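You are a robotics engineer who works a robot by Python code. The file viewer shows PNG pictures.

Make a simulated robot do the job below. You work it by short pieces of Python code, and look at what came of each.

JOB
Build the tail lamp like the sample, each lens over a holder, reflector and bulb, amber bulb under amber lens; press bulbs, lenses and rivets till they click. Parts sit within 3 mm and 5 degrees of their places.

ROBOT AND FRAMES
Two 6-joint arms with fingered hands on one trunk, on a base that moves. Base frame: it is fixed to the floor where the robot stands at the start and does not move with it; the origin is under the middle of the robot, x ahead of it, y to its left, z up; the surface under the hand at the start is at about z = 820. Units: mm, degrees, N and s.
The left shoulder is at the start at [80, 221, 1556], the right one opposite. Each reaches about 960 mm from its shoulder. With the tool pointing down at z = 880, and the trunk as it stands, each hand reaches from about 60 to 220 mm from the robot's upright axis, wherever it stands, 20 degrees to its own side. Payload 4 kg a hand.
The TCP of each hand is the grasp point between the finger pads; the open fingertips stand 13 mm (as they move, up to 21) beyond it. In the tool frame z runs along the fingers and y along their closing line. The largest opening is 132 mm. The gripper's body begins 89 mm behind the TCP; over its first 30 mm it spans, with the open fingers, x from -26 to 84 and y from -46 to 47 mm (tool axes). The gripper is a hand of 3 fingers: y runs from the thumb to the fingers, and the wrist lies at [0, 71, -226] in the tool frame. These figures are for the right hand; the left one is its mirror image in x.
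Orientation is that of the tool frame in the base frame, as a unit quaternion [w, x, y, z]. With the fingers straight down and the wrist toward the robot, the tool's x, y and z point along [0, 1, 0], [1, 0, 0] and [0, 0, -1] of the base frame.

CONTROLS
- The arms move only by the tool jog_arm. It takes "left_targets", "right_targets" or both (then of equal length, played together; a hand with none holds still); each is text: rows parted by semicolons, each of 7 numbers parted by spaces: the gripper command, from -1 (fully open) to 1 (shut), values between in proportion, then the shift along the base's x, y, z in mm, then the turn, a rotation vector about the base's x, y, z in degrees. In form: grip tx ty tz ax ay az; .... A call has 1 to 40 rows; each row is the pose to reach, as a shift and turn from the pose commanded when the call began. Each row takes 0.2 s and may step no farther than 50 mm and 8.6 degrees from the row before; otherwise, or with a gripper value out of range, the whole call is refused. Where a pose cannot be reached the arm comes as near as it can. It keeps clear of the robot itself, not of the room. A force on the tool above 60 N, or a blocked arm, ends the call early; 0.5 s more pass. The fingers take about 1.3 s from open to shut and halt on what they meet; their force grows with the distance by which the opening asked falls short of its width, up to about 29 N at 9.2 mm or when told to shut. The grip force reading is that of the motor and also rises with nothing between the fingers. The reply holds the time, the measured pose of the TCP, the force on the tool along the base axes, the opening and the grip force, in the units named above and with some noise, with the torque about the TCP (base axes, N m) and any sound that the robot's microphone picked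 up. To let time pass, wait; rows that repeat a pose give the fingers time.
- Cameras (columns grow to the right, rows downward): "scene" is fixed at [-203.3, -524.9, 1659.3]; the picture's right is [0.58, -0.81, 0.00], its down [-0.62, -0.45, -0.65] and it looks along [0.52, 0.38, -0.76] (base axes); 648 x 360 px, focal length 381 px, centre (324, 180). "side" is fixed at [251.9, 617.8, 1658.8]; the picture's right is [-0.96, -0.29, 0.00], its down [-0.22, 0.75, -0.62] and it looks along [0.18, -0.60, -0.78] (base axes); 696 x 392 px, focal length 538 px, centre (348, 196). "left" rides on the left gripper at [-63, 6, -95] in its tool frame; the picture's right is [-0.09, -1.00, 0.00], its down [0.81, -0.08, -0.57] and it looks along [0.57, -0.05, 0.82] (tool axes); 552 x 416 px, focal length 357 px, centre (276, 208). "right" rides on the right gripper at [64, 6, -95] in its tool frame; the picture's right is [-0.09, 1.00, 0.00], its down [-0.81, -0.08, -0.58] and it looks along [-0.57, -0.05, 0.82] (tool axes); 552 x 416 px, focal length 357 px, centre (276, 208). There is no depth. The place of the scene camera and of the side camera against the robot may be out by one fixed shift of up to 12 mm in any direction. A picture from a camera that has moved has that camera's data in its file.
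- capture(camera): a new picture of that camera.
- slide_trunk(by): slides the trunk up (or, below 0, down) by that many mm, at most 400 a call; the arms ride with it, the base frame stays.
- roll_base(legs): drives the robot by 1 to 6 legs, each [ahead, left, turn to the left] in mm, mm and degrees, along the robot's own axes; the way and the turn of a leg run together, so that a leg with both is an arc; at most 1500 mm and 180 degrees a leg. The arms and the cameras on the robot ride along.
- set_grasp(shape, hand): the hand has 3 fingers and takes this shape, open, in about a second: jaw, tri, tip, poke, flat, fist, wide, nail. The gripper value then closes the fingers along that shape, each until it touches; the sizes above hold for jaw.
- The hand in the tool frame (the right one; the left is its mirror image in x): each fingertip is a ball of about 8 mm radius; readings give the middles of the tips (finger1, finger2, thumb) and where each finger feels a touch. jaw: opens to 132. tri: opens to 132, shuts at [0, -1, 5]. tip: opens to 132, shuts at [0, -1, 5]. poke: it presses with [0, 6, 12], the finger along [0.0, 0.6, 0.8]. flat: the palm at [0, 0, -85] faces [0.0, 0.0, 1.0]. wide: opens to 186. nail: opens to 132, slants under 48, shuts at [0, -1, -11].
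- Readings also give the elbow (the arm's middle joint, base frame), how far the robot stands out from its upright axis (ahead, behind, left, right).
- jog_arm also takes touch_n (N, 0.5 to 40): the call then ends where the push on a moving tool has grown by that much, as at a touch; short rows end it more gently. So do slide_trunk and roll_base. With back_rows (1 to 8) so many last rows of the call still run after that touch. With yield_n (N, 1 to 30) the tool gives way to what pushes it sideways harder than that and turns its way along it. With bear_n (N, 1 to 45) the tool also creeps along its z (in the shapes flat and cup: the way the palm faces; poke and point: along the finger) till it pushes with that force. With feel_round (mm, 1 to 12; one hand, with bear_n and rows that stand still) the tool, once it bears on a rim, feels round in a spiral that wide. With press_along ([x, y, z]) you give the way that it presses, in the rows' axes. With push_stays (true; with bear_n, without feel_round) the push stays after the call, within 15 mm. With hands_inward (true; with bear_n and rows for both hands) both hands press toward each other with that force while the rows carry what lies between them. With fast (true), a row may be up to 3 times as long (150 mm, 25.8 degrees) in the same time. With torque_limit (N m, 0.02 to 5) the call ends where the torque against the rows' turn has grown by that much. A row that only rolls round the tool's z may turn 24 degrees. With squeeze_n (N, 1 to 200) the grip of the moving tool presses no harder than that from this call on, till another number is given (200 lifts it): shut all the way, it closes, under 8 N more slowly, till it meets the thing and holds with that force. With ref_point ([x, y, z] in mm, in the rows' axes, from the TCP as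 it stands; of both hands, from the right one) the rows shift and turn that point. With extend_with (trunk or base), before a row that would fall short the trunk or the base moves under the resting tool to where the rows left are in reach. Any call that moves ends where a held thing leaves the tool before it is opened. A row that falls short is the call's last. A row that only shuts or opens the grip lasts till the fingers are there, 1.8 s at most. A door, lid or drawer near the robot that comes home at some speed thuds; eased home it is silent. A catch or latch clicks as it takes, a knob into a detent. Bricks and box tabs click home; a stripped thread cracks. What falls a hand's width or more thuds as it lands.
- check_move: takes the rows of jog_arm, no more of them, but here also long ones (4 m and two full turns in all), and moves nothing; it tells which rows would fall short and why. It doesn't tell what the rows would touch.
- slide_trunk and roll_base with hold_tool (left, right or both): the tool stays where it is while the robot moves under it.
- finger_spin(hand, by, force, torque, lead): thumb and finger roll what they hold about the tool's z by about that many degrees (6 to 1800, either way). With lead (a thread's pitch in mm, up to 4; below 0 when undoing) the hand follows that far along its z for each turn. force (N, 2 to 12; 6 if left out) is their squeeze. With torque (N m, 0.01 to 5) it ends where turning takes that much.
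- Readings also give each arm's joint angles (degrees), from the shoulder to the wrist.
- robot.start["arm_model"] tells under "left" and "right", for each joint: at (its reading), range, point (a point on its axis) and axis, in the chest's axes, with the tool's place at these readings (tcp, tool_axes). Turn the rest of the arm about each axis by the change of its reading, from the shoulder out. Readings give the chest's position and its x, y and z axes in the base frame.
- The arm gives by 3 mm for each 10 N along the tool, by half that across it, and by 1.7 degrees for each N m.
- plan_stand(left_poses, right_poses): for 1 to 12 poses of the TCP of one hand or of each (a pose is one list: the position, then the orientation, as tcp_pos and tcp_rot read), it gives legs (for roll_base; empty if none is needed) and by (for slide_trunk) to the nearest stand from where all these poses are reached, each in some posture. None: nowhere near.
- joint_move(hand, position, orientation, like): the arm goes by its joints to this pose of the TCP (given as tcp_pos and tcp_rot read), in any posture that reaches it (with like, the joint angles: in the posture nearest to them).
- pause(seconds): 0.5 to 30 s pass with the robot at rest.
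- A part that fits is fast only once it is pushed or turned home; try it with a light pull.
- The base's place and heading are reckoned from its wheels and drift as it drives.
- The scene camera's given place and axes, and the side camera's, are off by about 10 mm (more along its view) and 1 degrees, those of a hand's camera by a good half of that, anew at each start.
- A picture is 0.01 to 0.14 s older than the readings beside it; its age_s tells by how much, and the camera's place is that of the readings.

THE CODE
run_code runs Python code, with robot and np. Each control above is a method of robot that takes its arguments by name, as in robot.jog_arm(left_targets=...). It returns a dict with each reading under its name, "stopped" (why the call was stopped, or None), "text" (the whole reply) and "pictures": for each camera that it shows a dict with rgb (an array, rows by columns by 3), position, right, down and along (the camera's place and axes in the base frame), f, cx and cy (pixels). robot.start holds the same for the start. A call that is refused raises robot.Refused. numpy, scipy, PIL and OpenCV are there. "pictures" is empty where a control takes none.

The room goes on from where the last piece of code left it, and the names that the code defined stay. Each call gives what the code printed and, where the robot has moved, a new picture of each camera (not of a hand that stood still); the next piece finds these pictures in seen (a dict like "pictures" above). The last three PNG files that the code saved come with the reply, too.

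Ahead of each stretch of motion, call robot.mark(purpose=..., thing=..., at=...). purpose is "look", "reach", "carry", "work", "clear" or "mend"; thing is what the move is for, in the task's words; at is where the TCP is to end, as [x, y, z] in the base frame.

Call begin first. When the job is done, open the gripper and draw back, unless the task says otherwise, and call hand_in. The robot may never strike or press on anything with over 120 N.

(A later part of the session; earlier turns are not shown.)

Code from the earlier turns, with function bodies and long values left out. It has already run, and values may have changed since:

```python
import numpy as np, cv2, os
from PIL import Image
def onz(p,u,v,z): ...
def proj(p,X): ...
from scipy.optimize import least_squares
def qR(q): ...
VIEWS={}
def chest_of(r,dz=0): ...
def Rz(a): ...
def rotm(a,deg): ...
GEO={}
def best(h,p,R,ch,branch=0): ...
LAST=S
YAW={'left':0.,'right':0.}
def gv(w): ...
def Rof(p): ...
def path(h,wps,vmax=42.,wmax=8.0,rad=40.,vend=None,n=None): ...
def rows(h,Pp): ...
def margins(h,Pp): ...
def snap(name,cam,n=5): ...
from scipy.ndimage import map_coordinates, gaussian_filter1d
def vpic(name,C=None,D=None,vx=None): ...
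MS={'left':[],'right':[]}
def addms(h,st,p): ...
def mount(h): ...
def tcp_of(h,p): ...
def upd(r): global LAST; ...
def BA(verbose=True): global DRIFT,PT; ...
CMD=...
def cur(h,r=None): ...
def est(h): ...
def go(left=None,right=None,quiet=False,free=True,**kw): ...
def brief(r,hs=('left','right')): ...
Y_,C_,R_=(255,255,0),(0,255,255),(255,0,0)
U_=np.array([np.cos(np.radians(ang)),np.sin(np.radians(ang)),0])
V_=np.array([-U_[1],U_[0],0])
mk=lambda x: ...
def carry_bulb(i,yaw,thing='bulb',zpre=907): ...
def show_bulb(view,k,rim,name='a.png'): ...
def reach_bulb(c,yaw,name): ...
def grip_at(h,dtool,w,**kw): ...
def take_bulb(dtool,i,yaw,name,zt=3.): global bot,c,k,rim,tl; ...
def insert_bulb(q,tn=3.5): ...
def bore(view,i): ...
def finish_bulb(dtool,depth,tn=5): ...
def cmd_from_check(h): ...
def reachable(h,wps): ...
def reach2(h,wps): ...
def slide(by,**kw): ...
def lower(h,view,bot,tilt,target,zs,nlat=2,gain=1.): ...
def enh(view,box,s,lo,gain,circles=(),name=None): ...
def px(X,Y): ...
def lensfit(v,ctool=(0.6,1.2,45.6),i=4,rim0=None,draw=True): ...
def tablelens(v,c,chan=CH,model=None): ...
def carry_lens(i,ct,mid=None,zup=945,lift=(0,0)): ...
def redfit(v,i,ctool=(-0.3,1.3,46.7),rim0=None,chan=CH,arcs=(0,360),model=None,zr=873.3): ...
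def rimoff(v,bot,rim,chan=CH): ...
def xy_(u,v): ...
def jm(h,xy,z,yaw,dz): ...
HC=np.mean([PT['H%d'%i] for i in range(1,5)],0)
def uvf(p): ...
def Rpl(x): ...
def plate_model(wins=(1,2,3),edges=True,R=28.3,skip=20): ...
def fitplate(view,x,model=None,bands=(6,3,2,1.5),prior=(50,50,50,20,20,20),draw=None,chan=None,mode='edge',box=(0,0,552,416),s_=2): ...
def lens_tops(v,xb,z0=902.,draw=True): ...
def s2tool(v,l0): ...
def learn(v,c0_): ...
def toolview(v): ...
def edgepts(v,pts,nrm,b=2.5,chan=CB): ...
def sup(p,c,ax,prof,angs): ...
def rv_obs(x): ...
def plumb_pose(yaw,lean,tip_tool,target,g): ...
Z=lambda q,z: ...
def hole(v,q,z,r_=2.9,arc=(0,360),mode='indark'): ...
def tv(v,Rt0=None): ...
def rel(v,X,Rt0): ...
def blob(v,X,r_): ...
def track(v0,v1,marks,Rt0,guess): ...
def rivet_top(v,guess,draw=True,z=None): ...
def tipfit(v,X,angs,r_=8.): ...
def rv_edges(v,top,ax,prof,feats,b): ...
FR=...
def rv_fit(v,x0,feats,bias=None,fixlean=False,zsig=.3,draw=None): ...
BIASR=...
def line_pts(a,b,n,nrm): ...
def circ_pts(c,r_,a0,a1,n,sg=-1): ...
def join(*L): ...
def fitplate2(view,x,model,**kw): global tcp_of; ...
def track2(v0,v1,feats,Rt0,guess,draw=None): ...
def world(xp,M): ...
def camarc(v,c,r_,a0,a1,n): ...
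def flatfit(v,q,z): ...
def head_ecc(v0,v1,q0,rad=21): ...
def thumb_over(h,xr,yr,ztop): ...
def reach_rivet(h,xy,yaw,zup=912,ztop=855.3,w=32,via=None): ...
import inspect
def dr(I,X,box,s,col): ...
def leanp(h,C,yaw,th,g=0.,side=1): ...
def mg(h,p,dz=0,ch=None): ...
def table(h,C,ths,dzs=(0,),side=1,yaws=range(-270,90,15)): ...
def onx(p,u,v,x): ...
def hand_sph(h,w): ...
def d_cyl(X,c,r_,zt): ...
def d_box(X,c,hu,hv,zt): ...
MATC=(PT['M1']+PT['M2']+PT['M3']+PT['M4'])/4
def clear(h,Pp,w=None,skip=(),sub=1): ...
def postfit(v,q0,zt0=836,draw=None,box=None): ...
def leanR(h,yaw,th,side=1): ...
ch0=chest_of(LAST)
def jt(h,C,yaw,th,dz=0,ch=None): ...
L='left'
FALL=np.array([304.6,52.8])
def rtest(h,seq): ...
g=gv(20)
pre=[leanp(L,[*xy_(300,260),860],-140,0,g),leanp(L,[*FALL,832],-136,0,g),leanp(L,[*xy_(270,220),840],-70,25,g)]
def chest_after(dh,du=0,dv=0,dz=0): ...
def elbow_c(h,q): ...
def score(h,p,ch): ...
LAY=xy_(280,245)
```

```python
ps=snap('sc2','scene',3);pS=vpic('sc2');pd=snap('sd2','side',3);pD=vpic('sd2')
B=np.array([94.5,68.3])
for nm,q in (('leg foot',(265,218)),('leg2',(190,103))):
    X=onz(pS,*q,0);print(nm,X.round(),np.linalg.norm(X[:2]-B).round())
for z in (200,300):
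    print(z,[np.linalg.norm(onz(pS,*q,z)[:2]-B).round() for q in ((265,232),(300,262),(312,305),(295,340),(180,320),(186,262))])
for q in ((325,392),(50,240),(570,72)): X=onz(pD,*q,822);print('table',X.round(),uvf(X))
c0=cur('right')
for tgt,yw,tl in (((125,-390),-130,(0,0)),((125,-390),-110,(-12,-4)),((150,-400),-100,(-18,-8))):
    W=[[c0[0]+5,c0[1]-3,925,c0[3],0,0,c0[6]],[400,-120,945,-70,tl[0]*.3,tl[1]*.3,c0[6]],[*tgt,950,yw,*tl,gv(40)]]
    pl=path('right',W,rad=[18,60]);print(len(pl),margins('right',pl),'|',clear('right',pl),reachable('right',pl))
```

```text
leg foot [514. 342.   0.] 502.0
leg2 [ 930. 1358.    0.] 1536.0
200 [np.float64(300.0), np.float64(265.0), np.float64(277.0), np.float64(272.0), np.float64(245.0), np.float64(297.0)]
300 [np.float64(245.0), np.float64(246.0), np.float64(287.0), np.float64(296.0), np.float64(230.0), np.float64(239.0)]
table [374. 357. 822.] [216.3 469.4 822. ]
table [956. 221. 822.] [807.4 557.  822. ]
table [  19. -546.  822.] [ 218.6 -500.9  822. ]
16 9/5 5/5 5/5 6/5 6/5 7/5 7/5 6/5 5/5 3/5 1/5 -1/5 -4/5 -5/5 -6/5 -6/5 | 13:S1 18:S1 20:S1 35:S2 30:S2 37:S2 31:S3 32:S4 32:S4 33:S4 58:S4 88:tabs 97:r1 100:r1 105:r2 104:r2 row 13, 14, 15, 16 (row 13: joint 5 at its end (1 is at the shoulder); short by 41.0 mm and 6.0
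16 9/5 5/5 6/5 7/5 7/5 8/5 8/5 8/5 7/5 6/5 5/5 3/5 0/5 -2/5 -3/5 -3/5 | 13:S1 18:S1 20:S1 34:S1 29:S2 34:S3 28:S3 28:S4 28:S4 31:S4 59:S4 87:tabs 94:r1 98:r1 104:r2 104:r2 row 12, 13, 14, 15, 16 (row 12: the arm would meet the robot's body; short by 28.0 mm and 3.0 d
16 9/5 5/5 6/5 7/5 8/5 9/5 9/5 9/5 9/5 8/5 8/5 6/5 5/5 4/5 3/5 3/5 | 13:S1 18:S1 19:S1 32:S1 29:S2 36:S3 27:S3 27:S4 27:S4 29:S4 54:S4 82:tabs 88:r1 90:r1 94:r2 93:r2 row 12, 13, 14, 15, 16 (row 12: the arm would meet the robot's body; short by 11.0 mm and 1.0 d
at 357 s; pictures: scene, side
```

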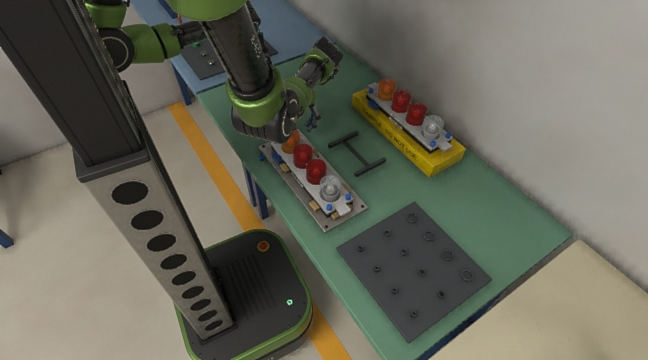

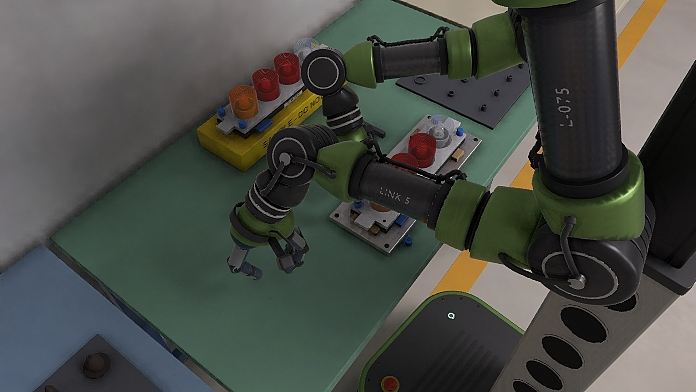

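```python
hd=-27.4
def fromrel(a,b,hd=hd): return B+Rz(hd)[:2,:2]@np.array([a,b],float)
res=[]
for a,b in ((300,-300),(330,-340),(280,-360)):
    for yw in (-70,-95):
        for t in (20,32):
            tgt=fromrel(a,b);ang=np.radians(hd+165);tl=(-t*np.sin(ang),t*np.cos(ang))
            W=[[c0[0]+5,c0[1]-3,928,c0[3],0,0,c0[6]],[*tgt,985,yw,*tl,gv(40)]]
            pl=path('right',W,rad=[18]);ms=[best('right',p[:3],Rof(p),ch0)[1] for p in pl]
            print((a,b),yw,t,len(pl),'min %.0f end %.0f'%(min(ms),ms[-1]),'after',fromrel(a,b,hd+38).round(),min(int(s.split(':')[0]) for s in clear('right',pl[1:]).split()),reachable('right',pl)[:60])
```

```text
(300, -300) -70 20 13 min -4 end -4 after [ 445. -171.] 18 row 11, 12, 13 (row 11: joint 5 at its end (1 is at the shou
(300, -300) -70 32 13 min 4 end 11 after [ 445. -171.] 18 row 11, 12, 13 (row 11: the arm would meet the robot's body;
(300, -300) -95 20 13 min 2 end 2 after [ 445. -171.] 18 row 11, 12, 13 (row 11: the arm would meet the robot's body;
(300, -300) -95 32 13 min 5 end 14 after [ 445. -171.] 18 row 11, 12, 13 (row 11: the arm would meet the robot's body;
(330, -340) -70 20 14 min -7 end -7 after [ 481. -205.] 18 row 8, 9, 10, 11, 12, 13, 14 (row 8: joint 5 at its end (1 i
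(330, -340) -70 32 14 min 3 end 7 after [ 481. -205.] 18 row 12, 13, 14 (row 12: the arm would meet the robot's body;
(330, -340) -95 20 14 min -1 end -1 after [ 481. -205.] 18 ok
(330, -340) -95 32 14 min 5 end 10 after [ 481. -205.] 18 row 11, 12, 13, 14 (row 11: the arm would meet the robot's b
(280, -360) -70 20 15 min -8 end -8 after [ 436. -234.] 17 row 9, 10, 11, 12, 13, 14, 15 (row 9: joint 5 at its end (1 
(280, -360) -70 32 15 min 3 end 5 after [ 436. -234.] 17 row 12, 13, 14, 15 (row 12: the arm would meet the robot's b
(280, -360) -95 20 15 min -6 end -6 after [ 436. -234.] 17 row 11, 12, 13, 14, 15 (row 11: the arm would meet the robot
(280, -360) -95 32 15 min 4 end 4 after [ 436. -234.] 17 row 11, 12, 13, 14, 15 (row 11: the arm would meet the robot
at 357 s; pictures: scene, side
```

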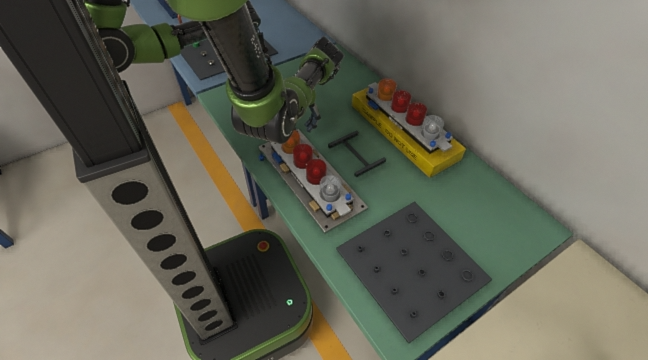

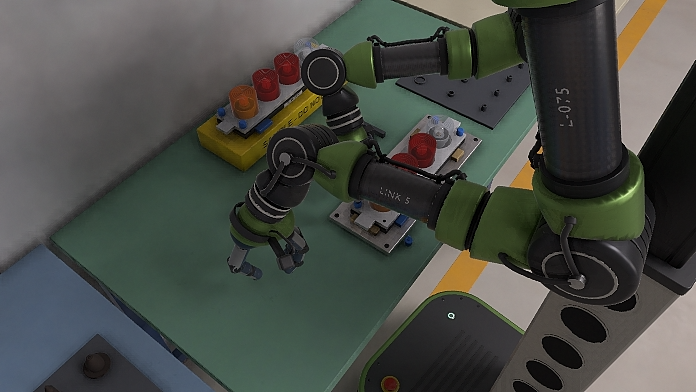

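```python
for a,b in ((400,-260),(400,-310),(360,-260)):
    for yw in (-70,-90):
        for t in (28,):
            tgt=fromrel(a,b);ang=np.radians(hd+180);tl=(-t*np.sin(ang),t*np.cos(ang))
            W=[[c0[0]+5,c0[1]-3,928,c0[3],0,0,c0[6]],[*tgt,980,yw,*tl,gv(40)]]
            pl=path('right',W,rad=[18]);ms=[best('right',p[:3],Rof(p),ch0)[1] for p in pl]
            print((a,b),yw,t,len(pl),'min %.0f end %.0f'%(min(ms),ms[-1]),'after',uvf(np.r_[fromrel(a,b,hd+38),0]),min(int(s.split(':')[0]) for s in clear('right',pl[1:]).split()),reachable('right',pl)[:60])
```

```text
(400, -260) -70 28 12 min 4 end 6 after [539.8  91.3   0. ] 19 ok
(400, -260) -90 28 12 min 5 end 12 after [539.8  91.3   0. ] 20 ok
(400, -310) -70 28 13 min 2 end 2 after [566.4  49.    0. ] 19 ok
(400, -310) -90 28 13 min 5 end 6 after [566.4  49.    0. ] 19 ok
(360, -260) -70 28 12 min 4 end 6 after [505.9  70.    0. ] 19 ok
(360, -260) -90 28 12 min 5 end 11 after [505.9  70.    0. ] 19 ok
at 357 s; pictures: scene, side
```

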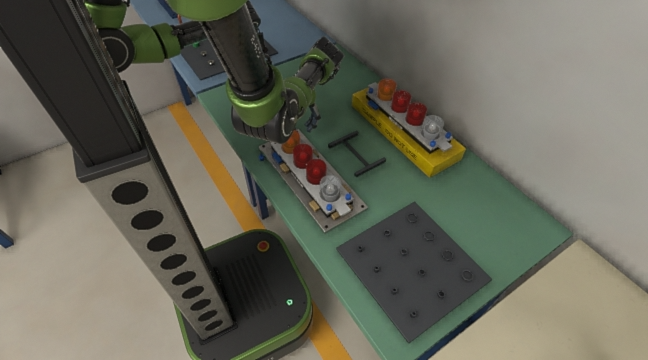

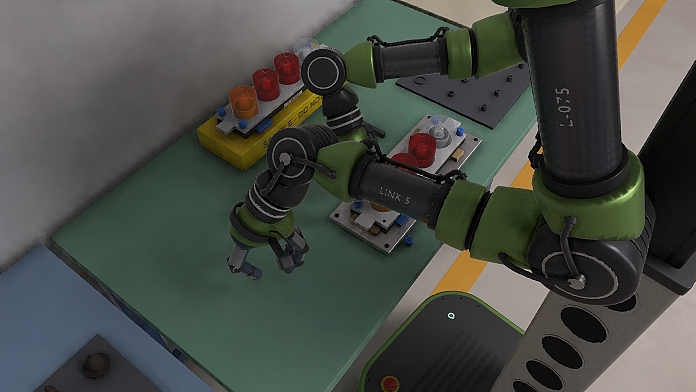

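```python
tgt=fromrel(370,-285);ang=np.radians(hd+180);t=26;tl=(-t*np.sin(ang),t*np.cos(ang))
W=[[c0[0]+5,c0[1]-3,930,c0[3],0,0,c0[6]],[*tgt,980,-90,*tl,gv(50)]]
pl=path('right',W,rad=[18]);ok=reachable('right',pl);print(ok,margins('right',pl),clear('right',pl))
if ok=='ok':
    robot.mark(purpose='clear',thing='rivet',at=[float(a) for a in pl[-1][:3]])
    r=go(right=pl)
    if not r['stopped']:
        robot.mark(purpose='mend',thing='fallen rivet',at=[304.6,52.8,836.])
        r=robot.roll_base(legs=[[0,0,38]])
        for hh in ('left','right'): YAW[hh]+=38; MS[hh].clear() if isinstance(MS[hh],list) else None
        print(r['text'])
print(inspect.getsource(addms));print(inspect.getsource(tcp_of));print(type(MS['left']))
```

```text
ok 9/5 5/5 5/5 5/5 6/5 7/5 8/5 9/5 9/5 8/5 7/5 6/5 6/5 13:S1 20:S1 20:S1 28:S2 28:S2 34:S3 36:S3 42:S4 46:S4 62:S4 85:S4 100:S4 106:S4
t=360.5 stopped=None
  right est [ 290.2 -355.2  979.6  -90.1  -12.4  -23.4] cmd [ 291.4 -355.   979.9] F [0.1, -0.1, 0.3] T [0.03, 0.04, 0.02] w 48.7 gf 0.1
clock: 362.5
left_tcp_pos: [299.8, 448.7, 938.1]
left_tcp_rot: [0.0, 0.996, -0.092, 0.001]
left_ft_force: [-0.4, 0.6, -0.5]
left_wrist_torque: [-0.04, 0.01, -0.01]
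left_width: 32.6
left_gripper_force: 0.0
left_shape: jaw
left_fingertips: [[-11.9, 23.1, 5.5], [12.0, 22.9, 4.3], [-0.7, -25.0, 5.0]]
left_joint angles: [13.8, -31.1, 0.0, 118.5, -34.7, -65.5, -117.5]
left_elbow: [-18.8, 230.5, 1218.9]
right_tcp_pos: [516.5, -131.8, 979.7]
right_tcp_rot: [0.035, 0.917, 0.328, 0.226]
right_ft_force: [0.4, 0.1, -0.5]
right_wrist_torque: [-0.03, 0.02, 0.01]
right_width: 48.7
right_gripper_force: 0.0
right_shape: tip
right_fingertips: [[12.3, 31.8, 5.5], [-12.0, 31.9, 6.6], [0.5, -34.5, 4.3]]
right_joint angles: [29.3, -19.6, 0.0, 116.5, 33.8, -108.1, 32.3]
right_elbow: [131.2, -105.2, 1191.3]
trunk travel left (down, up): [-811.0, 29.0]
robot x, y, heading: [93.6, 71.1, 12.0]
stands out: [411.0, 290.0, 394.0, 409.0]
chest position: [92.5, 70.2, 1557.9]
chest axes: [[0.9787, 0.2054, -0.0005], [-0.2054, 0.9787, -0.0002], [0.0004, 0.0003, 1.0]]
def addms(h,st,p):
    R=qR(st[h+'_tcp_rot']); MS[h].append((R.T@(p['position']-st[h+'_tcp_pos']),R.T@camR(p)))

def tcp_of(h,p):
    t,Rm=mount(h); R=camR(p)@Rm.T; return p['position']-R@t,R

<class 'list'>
at 362 s; pictures: scene, right, left, side
```

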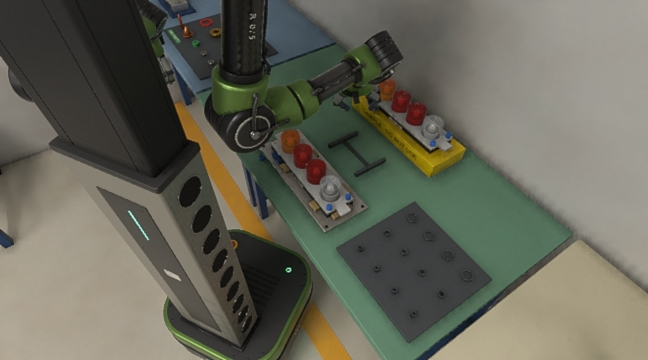

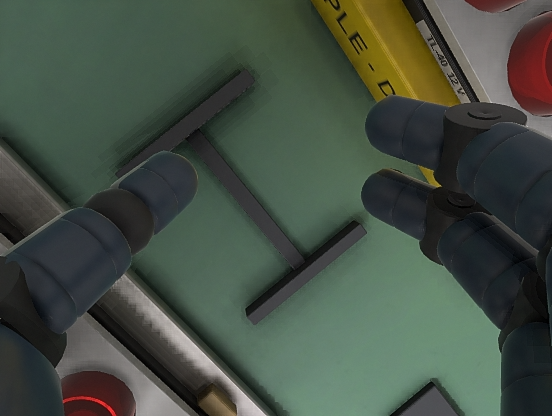

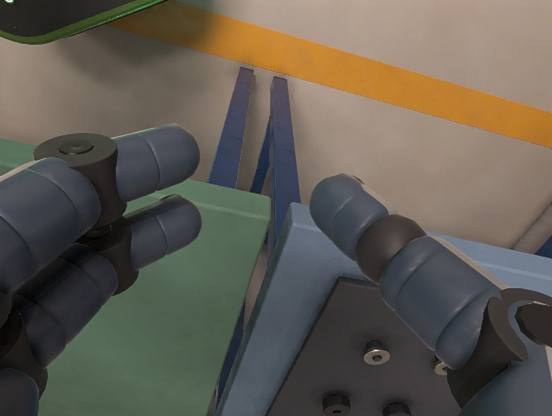

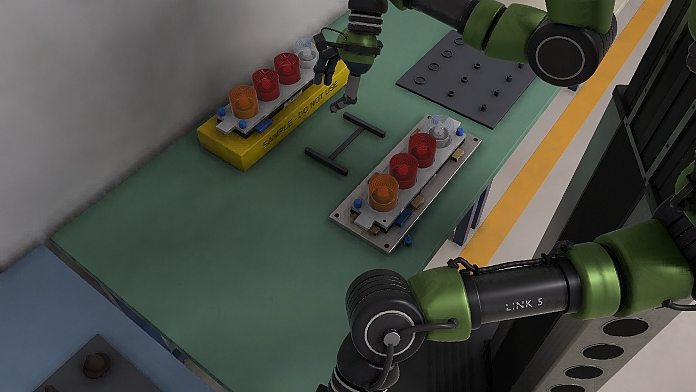

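```python
rb=r;seen_=set()
for k,vw in VIEWS.items():
    hh=vw['cam']
    if hh in MS and vw.get('st') is not None and (hh,vw['st']['clock']) not in seen_:
        st=vw['st'];p=vw['pic'];R=qR(st[hh+'_tcp_rot']);t=R.T@(p['position']-st[hh+'_tcp_pos'])
        if np.linalg.norm(t-[64 if hh=='right' else -63,6,-95])<4: addms(hh,st,p);seen_.add((hh,st['clock']))
for hh in MS: print(hh,len(MS[hh]),mount(hh)[0].round(2),np.std([a for a,b in MS[hh]],0).round(2))
print('r2_a TCP (was 186.3 -399.7 871.0)',tcp_of('right',VIEWS['r2_a']['pic'])[0].round(2))
rv_fit('h4_a',[-0.1,3.2,0.3,4,3],FR,bias=BIASR);print('(was -0.04 2.8 0.27)')
upd(rb)
for hh in MS: CMD[hh]=est(hh)
brief(rb);ch0=chest_of(LAST);print(ch0)
snap('R_new','right');p=vpic('R_new')
I=enh('R_new',(0,0,552,416),2,0,1.8)
for k in ('B1','B2','B3','B4','C1','C2','M1'):
    q=proj(p,PT[k]);cv2.circle(I,(int(q[0]*2),int(q[1]*2)),3,R_,-1);print(k,q.round(1))
Image.fromarray(I).save('a.png')
```

```text
left 50 [-63.86   5.6  -94.02] [0.74 0.76 0.85]
right 60 [ 63.94   6.04 -95.23] [0.79 0.76 0.74]
r2_a TCP (was 186.3 -399.7 871.0) [ 186.57 -399.79  870.94]
h4_a top [-0.42  2.88  0.26] lean [3.6 1.7] tip [-2.03  2.11 25.5 ] err 0.23
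(was -0.04 2.8 0.27)
t=362.5 stopped=None
  left est [ 300.   448.7  938.7 -100.4   -0.1   -0.1] cmd [300.  448.7 938.7] F [-0.4, 0.6, -0.5] T [-0.04, 0.01, -0.01] w 32.6 gf 0.0
  right est [ 515.7 -132.1  978.8  -50.5    5.1  -25.9] cmd [ 515.7 -132.1  978.8] F [0.4, 0.1, -0.5] T [-0.03, 0.02, 0.01] w 48.7 gf 0.0
(array([  92.5,   70.2, 1557.9]), array([[ 0.98, -0.21,  0.  ],
       [ 0.21,  0.98,  0.  ],
       [-0.  , -0.  ,  1.  ]]))
B1 [158.6   7.2]
B2 [76. 69.]
B3 [399.4 336.3]
B4 [338.8 384.1]
C1 [164.3 -18.9]
C2 [47.6 67.3]
M1 [436.5 400.7]
at 362 s; pictures: a.png
```

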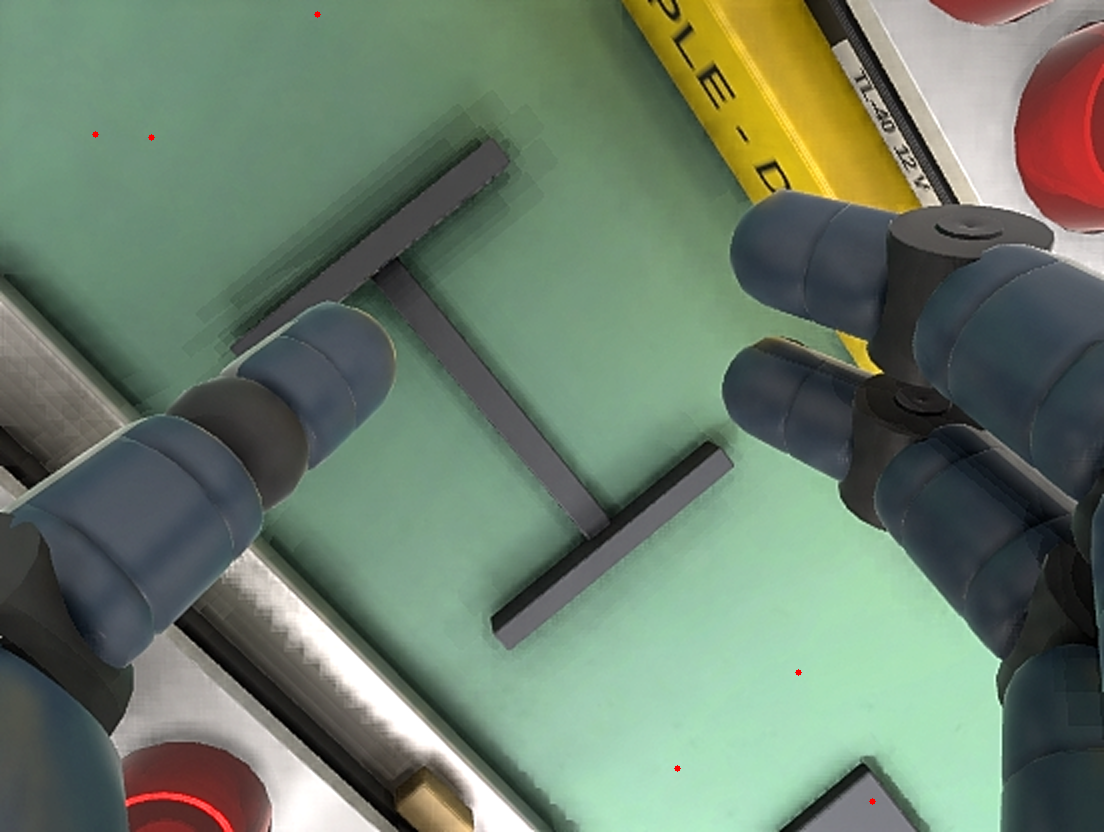

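```python
p=vpic('R_new')
X=onz(p,432.5,384,827.4);print('M1',X.round(1),PT['M1'],(X-PT['M1']).round(1))
for q in ((3,139),(60,203),(135,272),(230,372),(270,414)): print('plate edge',uvf(onz(p,*q,832.5)))
print('expected u',uvf(HC)[0]+68.5)
X=onz(p,85,400,901.5);print('lens',X.round())
enh('R_new',(380,360,480,416),9,0,1.8,name='a.png')
# the fixed cameras against the hands
snap('sd3','side',3);pD=vpic('sd3');I=enh('sd3',(280,20,500,280),4,0,1.5)
Pt,Rt=tcp_of('right',VIEWS['R_new']['pic'])
for tp_ in LAST['right_fingertips']:
    q=proj(pD,Pt+Rt@tp_);cv2.circle(I,(int((q[0]-280)*4),int((q[1]-20)*4)),3,R_,-1)
for k in ('F1','F2','F3','F4','M1','M2'):
    q=proj(pD,PT[k]);cv2.circle(I,(int((q[0]-280)*4),int((q[1]-20)*4)),2,Y_,-1)
Image.fromarray(I).save('b.png')
```

```text
M1 [ 434.  -374.5  827.4] [ 422.19 -388.15  827.39] [11.8 13.6  0. ]
plate edge [418.3 162.5 832.5]
plate edge [416.8 113.6 832.5]
plate edge [421.6  48.8 832.5]
plate edge [422.3 -55.8 832.5]
plate edge [ 422.7 -106.7  832.5]
expected u 414.5
lens [ 367. -121.  902.]
at 362 s; pictures: a.png, b.png
```

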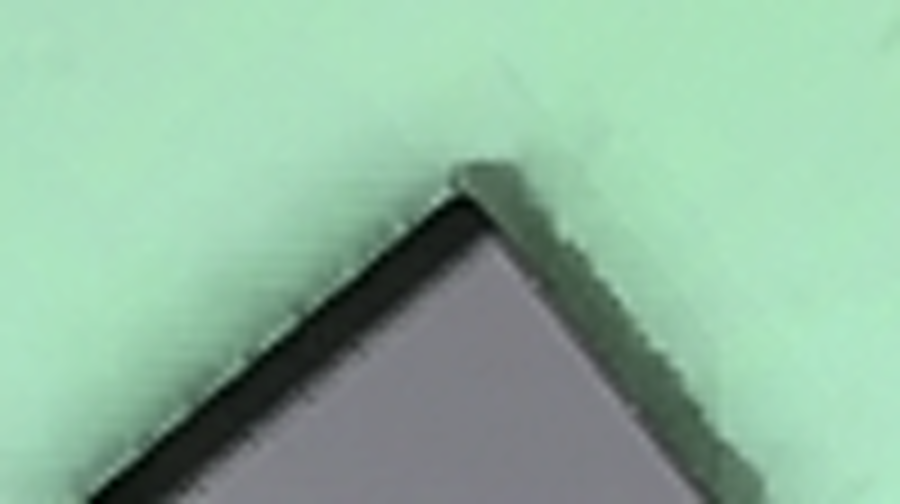

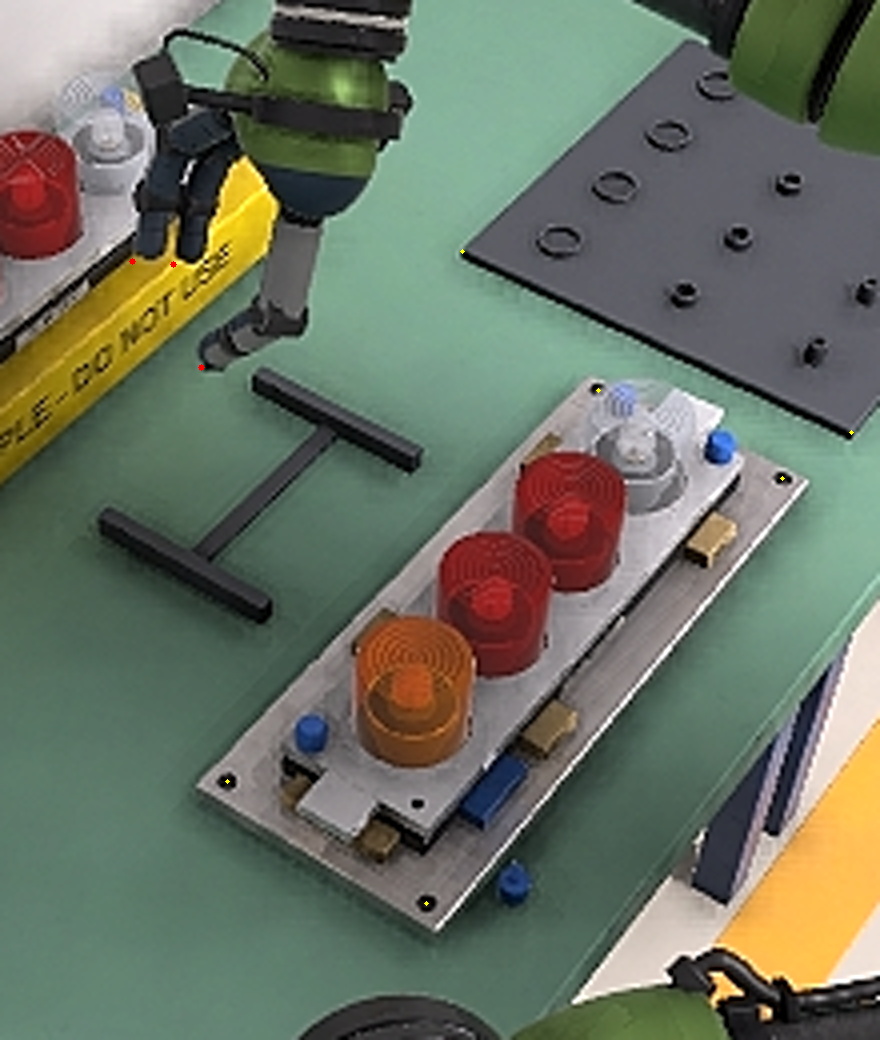

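```python
snap('L_new','left');pl_=vpic('L_new');pr=vpic('R_new');pD=vpic('sd3')
A=[];Bn=[]
# mat corner (top)
A.append(PT['M1'][:2]);Bn.append(onz(pr,434.2,385.9,827.4)[:2])
# H stand: top corners of the bars, side camera against right camera
enh('sd3',(298,105,393,182),10,0,2.2,name='a.png');enh('R_new',(100,55,380,335),3,0,2.2,name='b.png')
enh('L_new',(150,150,350,300),5,0,1.5,name='c.png')
print(PT['B1'])
```

```text
[564.35 -44.78 842.79]
at 362 s; pictures: a.png, b.png, c.png
```

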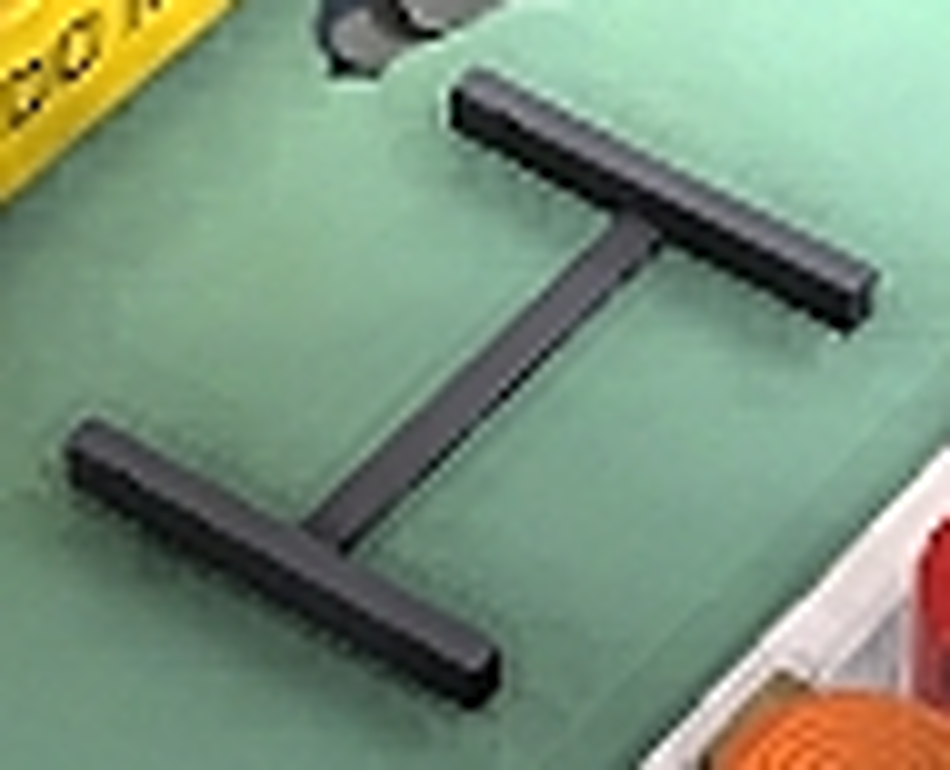

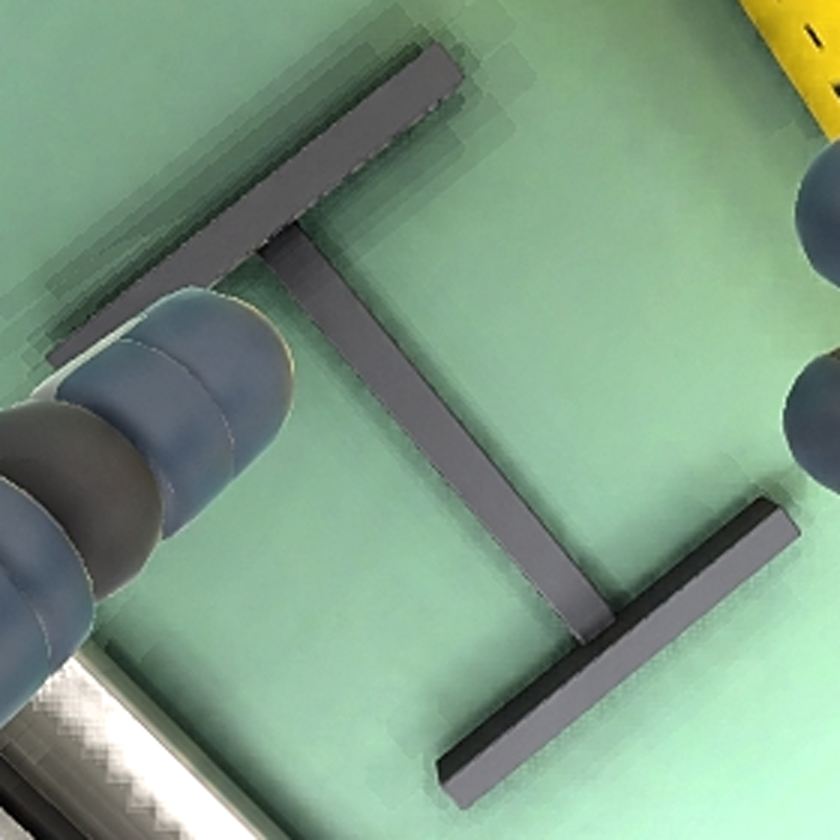

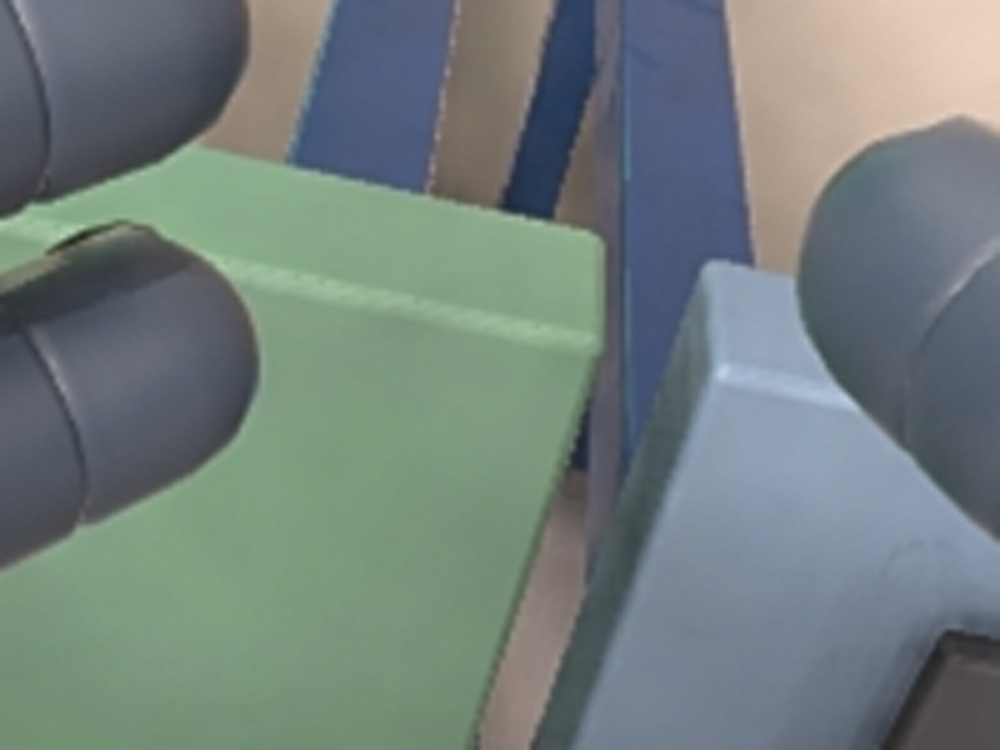

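```python
for a,b in (((82,437),(450,62)),((462,82),(788,518)),((865,280),(453,797))):
    A.append(onz(pD,298+a[0]/10,105+a[1]/10,835.3)[:2]);Bn.append(onz(pr,100+b[0]/3,55+b[1]/3,835.3)[:2])
A_=np.array(A);B_=np.array(Bn);print((B_-A_).round(1))
Tc=onz(pl_,150+600/5,150+345/5,822);Te=onz(pl_,150+250/5,150+272/5,822);print('table corner',uvf(Tc),uvf(Te))
def Tf(x,P): return (P-B)@Rz(x[2])[:2,:2].T+B+x[:2]
def Ti(x,P): return (P-B-x[:2])@Rz(x[2])[:2,:2]+B
E=np.array([onz(pr,*q,832.5)[:2] for q in ((135,272),(230,372),(270,414))])
def f(x): return np.r_[(Tf(x,A_)-B_).ravel(),(Ti(x,E)@U_[:2]-415.5)*.5,(Ti(x,np.array([Tc[:2],Te[:2]]))@U_[:2]-217)*.5,x[:2]/5]
s=least_squares(f,np.zeros(3));DR2=s.x;print(DR2.round(2),s.fun.round(1))
print('fallen now',Tf(DR2,FALL).round(1))
```

```text
[[11.  11. ]
 [ 4.4  9.5]
 [ 7.5 11.1]
 [ 7.7  9.2]]
table corner [203.  557.1 822. ] [204.6 508.1 822. ]
[0.01 0.04 1.5 ] [ 0.9 -2.2  0.3  2.8  0.6 -0.1 -0.6 -0.8  2.3  1.3  0.9 -1.  -0.9  0.
  0. ]
fallen now [304.9  58.3]
at 362 s; pictures: none, as the robot has not moved
```

```python
DR2=np.array([0,0,1.45])
PT_OLD={k:v.copy() for k,v in PT.items()};U0,V0=U_.copy(),V_.copy();HC0=HC.copy()
for k in PT: PT[k]=np.r_[Tf(DR2,PT[k][:2]),PT[k][2]]
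HC=np.r_[Tf(DR2,HC[:2]),HC[2]];MATC=np.r_[Tf(DR2,MATC[:2]),MATC[2]];FALL=Tf(DR2,FALL)
U_=Rz(1.45)@U0;V_=Rz(1.45)@V0
def xy_(u,v): return Tf(DR2,u*U0[:2]+v*V0[:2])
def uvf(X):
    P=Ti(DR2,np.array(X[:2],float));return np.round(np.r_[P@U0[:2],P@V0[:2],X[2] if len(X)>2 else 0],1)
print(FALL,uvf(FALL),PT['H2'])
H2=PT['H2'][:2].copy();LAY=xy_(282,243);g=gv(22)
Y1=-128
W=[leanp(L,[*xy_(250,270),890],-122,0,g),leanp(L,[*FALL,868],Y1,0,g)]
pl=path(L,W,rad=[50]);print(len(pl),margins(L,pl),'|',clear(L,pl),reachable(L,pl))
pre=list(pl)+[leanp(L,[*FALL,832],Y1,0,g),leanp(L,[*FALL,843],Y1,0,g),leanp(L,[*xy_(265,215),845],-60,20,g)]
print(margins(L,pre[-3:]))
for yaw in (5,15,25):
    S=[leanp(L,[*LAY,834],yaw,55,g),leanp(L,[*LAY,832],yaw,0,g),leanp(L,[*H2,880],yaw,85,g),leanp(L,[*H2,868],yaw,85,g),leanp(L,[*H2,888],yaw,15,g)]
    print(yaw,margins(L,S),clear(L,S,skip=('bezel','tabs')),rtest(L,pre+S))
```

```text
[304.92  58.12] [263.8 161.2   0. ] [355.51  44.32 848.38]
12 29/3 29/3 30/3 31/3 27/5 23/5 20/5 17/5 16/5 14/5 14/5 14/5 | 101:table 96:table 90:table 84:table 78:table 71:table 65:table 58:table 44:plate 32:brass 26:brass 25:brass ok
19/5 17/5 1/5
5 27/5 6/5 36/5 36/5 11/5 -0:table 1:table 14:S1 7:brass -3:S1 ok
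15 35/5 9/5 48/1 49/5 17/5 -0:table 1:table 10:S1 6:brass 1:S1 ok
25 41/1 13/5 45/1 47/1 23/5 -0:table 1:table 5:S1 5:brass 5:S1 ok
at 362 s; pictures: scene, side
```

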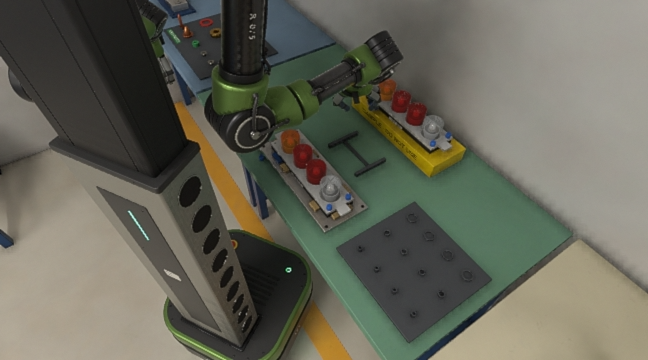

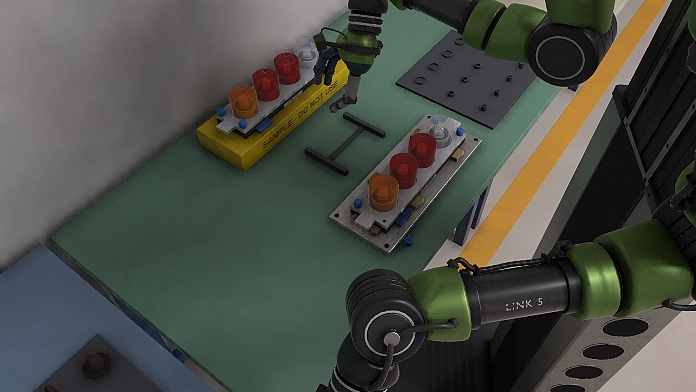

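```python
Y1=-123;g=gv(23)
W=[leanp(L,[*xy_(252,250),885],-120,0,g),leanp(L,[*FALL,866],Y1,0,g),leanp(L,[*FALL,856],Y1,0,g)]
pl=path(L,W,rad=[50,10]);ok=reachable(L,pl);print(len(pl),margins(L,pl),'|',clear(L,pl),ok)
if ok=='ok':
    robot.mark(purpose='mend',thing='fallen rivet',at=[float(a) for a in leanp(L,[*FALL,832],Y1,0,g)[:3]])
    r=go(left=pl);print(r['left_fingertips'])
    snap('f_a',L);enh('f_a',(0,0,552,416),2,0,1.3,[(np.r_[FALL,835.2],7.4,R_),(np.r_[PT['F4'][:2],833.6],4.9,R_),(np.r_[H2,856.5],3.05,R_)],name='a.png')
```

```text
12 29/3 29/3 30/3 32/5 26/5 21/5 18/5 15/5 13/5 12/5 12/5 13/5 | 101:table 96:table 89:table 83:table 76:table 69:table 63:table 56:table 39:brass 28:brass 23:brass 16:plate ok
t=365.3 stopped=None
  left est [ 300.1   61.2  863.3 -123.2    0.2   -0.1] cmd [299.8  61.  861.2] F [0.7, 0.3, 1.0] T [0.03, -0.02, 0.04] w 24.3 gf 0.0
[[-12.9, 18.5, 4.4], [12.1, 18.9, 5.0], [-0.7, -21.2, 4.0]]
at 365 s; pictures: scene, left, side, a.png
```

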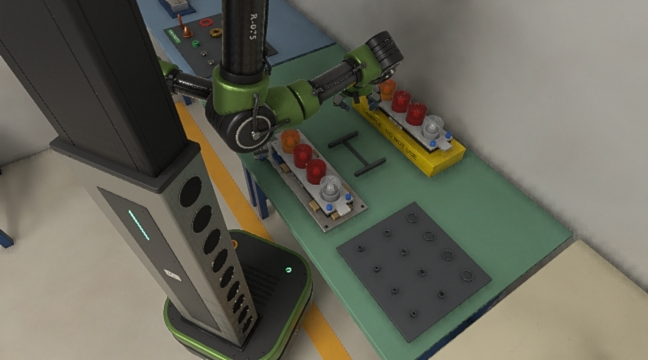

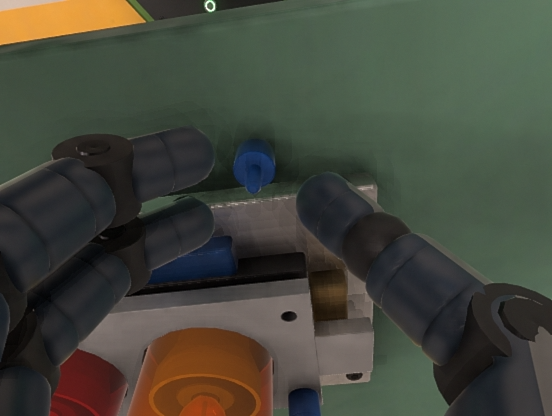

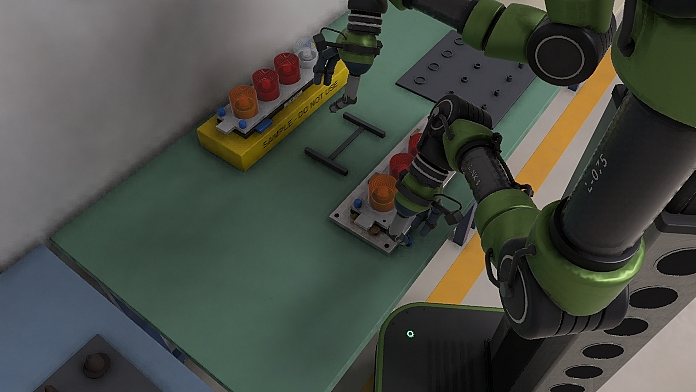

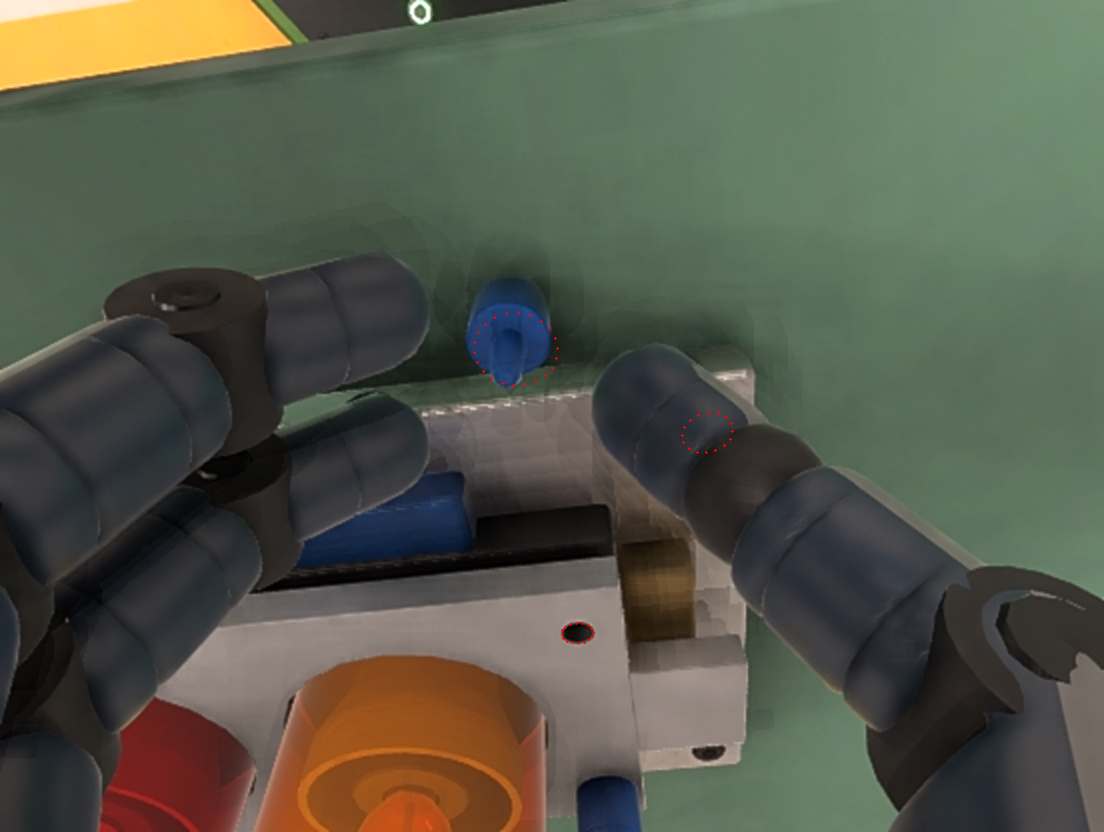

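```python
from scipy.spatial import ConvexHull
HEAD=[(0,5.95),(.8,6.75),(2,7.25),(3.5,7.45),(12.9,7.45),(13.2,7.15)];STEM=[(13.2,2.6),(23.3,2.6),(24.5,2.0),(25.2,1.1)]
def ring3(T,a,prof,n=48):
    e1=np.cross(a,[.3,.5,.81]);e1/=np.linalg.norm(e1);e2=np.cross(a,e1);t=np.linspace(0,2*np.pi,n,endpoint=False)
    return np.vstack([T+s*a+r_*(np.cos(t)[:,None]*e1+np.sin(t)[:,None]*e2) for s,r_ in prof])
def support(p,T,a,prof,dirs):
    Q=proj(p,ring3(T,a,prof,96));return (Q@dirs.T).max(0)
def outline(p,T,a,prof,step=1.5):
    X=ring3(T,a,prof,96);Q=proj(p,X);hv=ConvexHull(Q).vertices;P=Q[hv];D=(X[hv]-p['position'])@p['along'];P2=np.roll(P,-1,0);ln=np.linalg.norm(P2-P,axis=1);s=np.r_[0,np.cumsum(ln)]
    ss=np.arange(0,s[-1],step);i=np.searchsorted(s,ss,'right')-1;f=((ss-s[i])/ln[i])[:,None];q=P[i]*(1-f)+P2[i]*f;t=(P2-P)[i]/ln[i][:,None]
    return q,np.stack([t[:,1],-t[:,0]],1),D[i],P
def blueness(v):
    im=VIEWS[v]['pic']['rgb'].astype(float);return im[...,2]-.5*(im[...,0]+im[...,1]),im
def finger_sph(h,tips):
    S=[];f1,f2,th=[np.array(t,float) for t in tips]
    def link(a,b,n=7):
        for t in np.linspace(0,1,n): S.append(np.array(a)*(1-t)+np.array(b)*t)
    w=-2*(th[1]+9.5);T=[[0,th[1],4,8.3],[0,th[1]-10.5,-13.2,9.8],[0,-(40+.25*w),-45,13]]
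    for a,b in zip(T,T[1:]): link(a,b)
    for f in (f1,f2):
        x=12*np.sign(f[0]);w=2*(f[1]-8.3);F=[[x,f[1],5,8.3],[x,f[1]+12.7,-15.5,11],[x,37+.35*w,-46,13.5]]
        for a,b in zip(F,F[1:]): link(a,b)
    return np.array(S)
def rfit(v,T0,a0,prior=(5,5,5,20),bands=(5,3,2,1.5),draw=None,tips=None,marg=2.5,zfix=None,extra=None):
    """rivet pose in the tool frame: T top, a axis from top to tip"""
    h=VIEWS[v]['cam'];p,Pt,Rt=toolview(v);bl,im=blueness(v);a0=np.array(a0,float)/np.linalg.norm(a0);T0=np.array(T0,float)
    e1=np.cross(a0,[.3,.5,.81]);e1/=np.linalg.norm(e1);e2=np.cross(a0,e1);M0=T0+8*a0
    def pose(x):
        a=a0+np.radians(x[3])*e1+np.radians(x[4])*e2;a/=np.linalg.norm(a);return M0+x[:3]-8*a,a
    S=finger_sph(h,VIEWS[v]['st'][h+'_fingertips'] if tips is None else tips);Sq=proj(p,S[:,:3]);Sd=(S[:,:3]-p['position'])@p['along'];Sr=S[:,3]*p['f']/Sd
    x=np.zeros(5)
    for b in bands:
        T,a=pose(x);O=[outline(p,T,a,pr) for pr in (HEAD,STEM)];D=[]
        for k,(q,n,dp,P) in enumerate(O):
            oth=O[1-k][3].astype(np.float32);ok=np.array([cv2.pointPolygonTest(oth,(float(u),float(w_)),True)<-2 for u,w_ in q])
            ok&=~(((np.linalg.norm(q[:,None]-Sq[None],axis=2)<Sr[None]+marg)&(Sd[None]<dp[:,None]+4)).any(1))
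            if extra is not None: ok&=extra(q)
            tt=np.arange(-b,b+.01,.1);Q=q[:,None]+n[:,None]*tt[None,:,None]-.5
            G=-gaussian_filter1d(map_coordinates(bl,[Q[...,1],Q[...,0]],order=3,mode='nearest'),6,axis=1,order=1,mode='nearest');j=G.argmax(1)
            ok&=(j>0)&(j<len(tt)-1)&(G.max(1)>.35);E=q+n*tt[j][:,None];D.append((E[ok],n[ok]))
        def f(x):
            T,a=pose(x);r_=[support(p,T,a,pr,n)-(E*n).sum(1) for pr,(E,n) in zip((HEAD,STEM),D) if len(E)]
            ex=[] if zfix is None else [zfix(Pt+Rt@T,Rt@a)]
            return np.concatenate(r_+ex+[x/np.r_[prior,prior[3]]])
        s=least_squares(f,x,loss='cauchy',f_scale=.5,diff_step=None,x_scale=[1,1,1,5,5],jac=lambda x:np.stack([(f(x+d)-f(x-d))/(2*d.sum()) for d in np.diag([.1,.1,.1,.7,.7])],1));x=s.x
    T,a=pose(x);n_=[len(E) for E,n in D]
    print(v,'top',T.round(2),'axis',a.round(3),'mid',(T+8*a).round(2),'tip',(T+25.2*a).round(2),'err %.2f'%np.median(np.abs(s.fun[:sum(n_)])),n_,'| world tip',(Pt+Rt@(T+25.2*a)).round(1),'axis',(Rt@a).round(3))
    if draw:
        c_=proj(p,T+11*a).astype(int);box=(max(0,c_[0]-60),max(0,c_[1]-60),c_[0]+60,c_[1]+60);I=enh(v,box,8,0,1.8)
        for pr in (HEAD,STEM):
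            for u in outline(p,T,a,pr,2)[0]: cv2.circle(I,(int((u[0]-box[0])*8),int((u[1]-box[1])*8)),1,R_,-1)
        for E,n in D:
            for u in E: cv2.circle(I,(int((u[0]-box[0])*8),int((u[1]-box[1])*8)),1,Y_,-1)
        for k in (0,14,28):
            cv2.circle(I,(int((Sq[k][0]-box[0])*8),int((Sq[k][1]-box[1])*8)),int(Sr[k]*8*8/8.3),C_,1)
        Image.fromarray(I).save(draw)
    return T,a
v='f_a';p,Pt,Rt=toolview(v)
T0=Rt.T@(np.r_[FALL-2*U_[:2],822]-Pt);a0=Rt.T@np.array([0,0,1.])
T,a=rfit(v,T0,a0,prior=(9,9,.05,.05),draw='a.png');print((Pt+Rt@T).round(2))
T2,a2=rfit(v,T,a,prior=(9,9,9,20));print((Pt+Rt@T2).round(2))
pv=vpic(v);print('plate edge',uvf(onz(pv,220,206,832.5)),uvf(onz(pv,290,198.5,832.5)),'rivet',uvf(Pt+Rt@T))
```

```text
f_a top [ 4.08  1.35 41.32] axis [ 0. -0. -1.] mid [ 4.08  1.32 33.32] tip [ 4.09  1.25 16.12] err 0.11 [81, 12] | world tip [302.8  57.8 847.2] axis [-0.  0.  1.]
[302.82  57.8  821.99]
f_a top [ 4.41  1.37 41.93] axis [ 0.   -0.01 -1.  ] mid [ 4.42  1.33 33.93] tip [ 4.44  1.25 16.73] err 0.11 [80, 11] | world tip [303.1  57.6 846.6] axis [0. 0. 1.]
[303.09  57.6  821.38]
plate edge [276.9 144.2 832.5] [277.1 171.3 832.5] rivet [261.9 160.2 822. ]
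at 365 s; pictures: a.png
```

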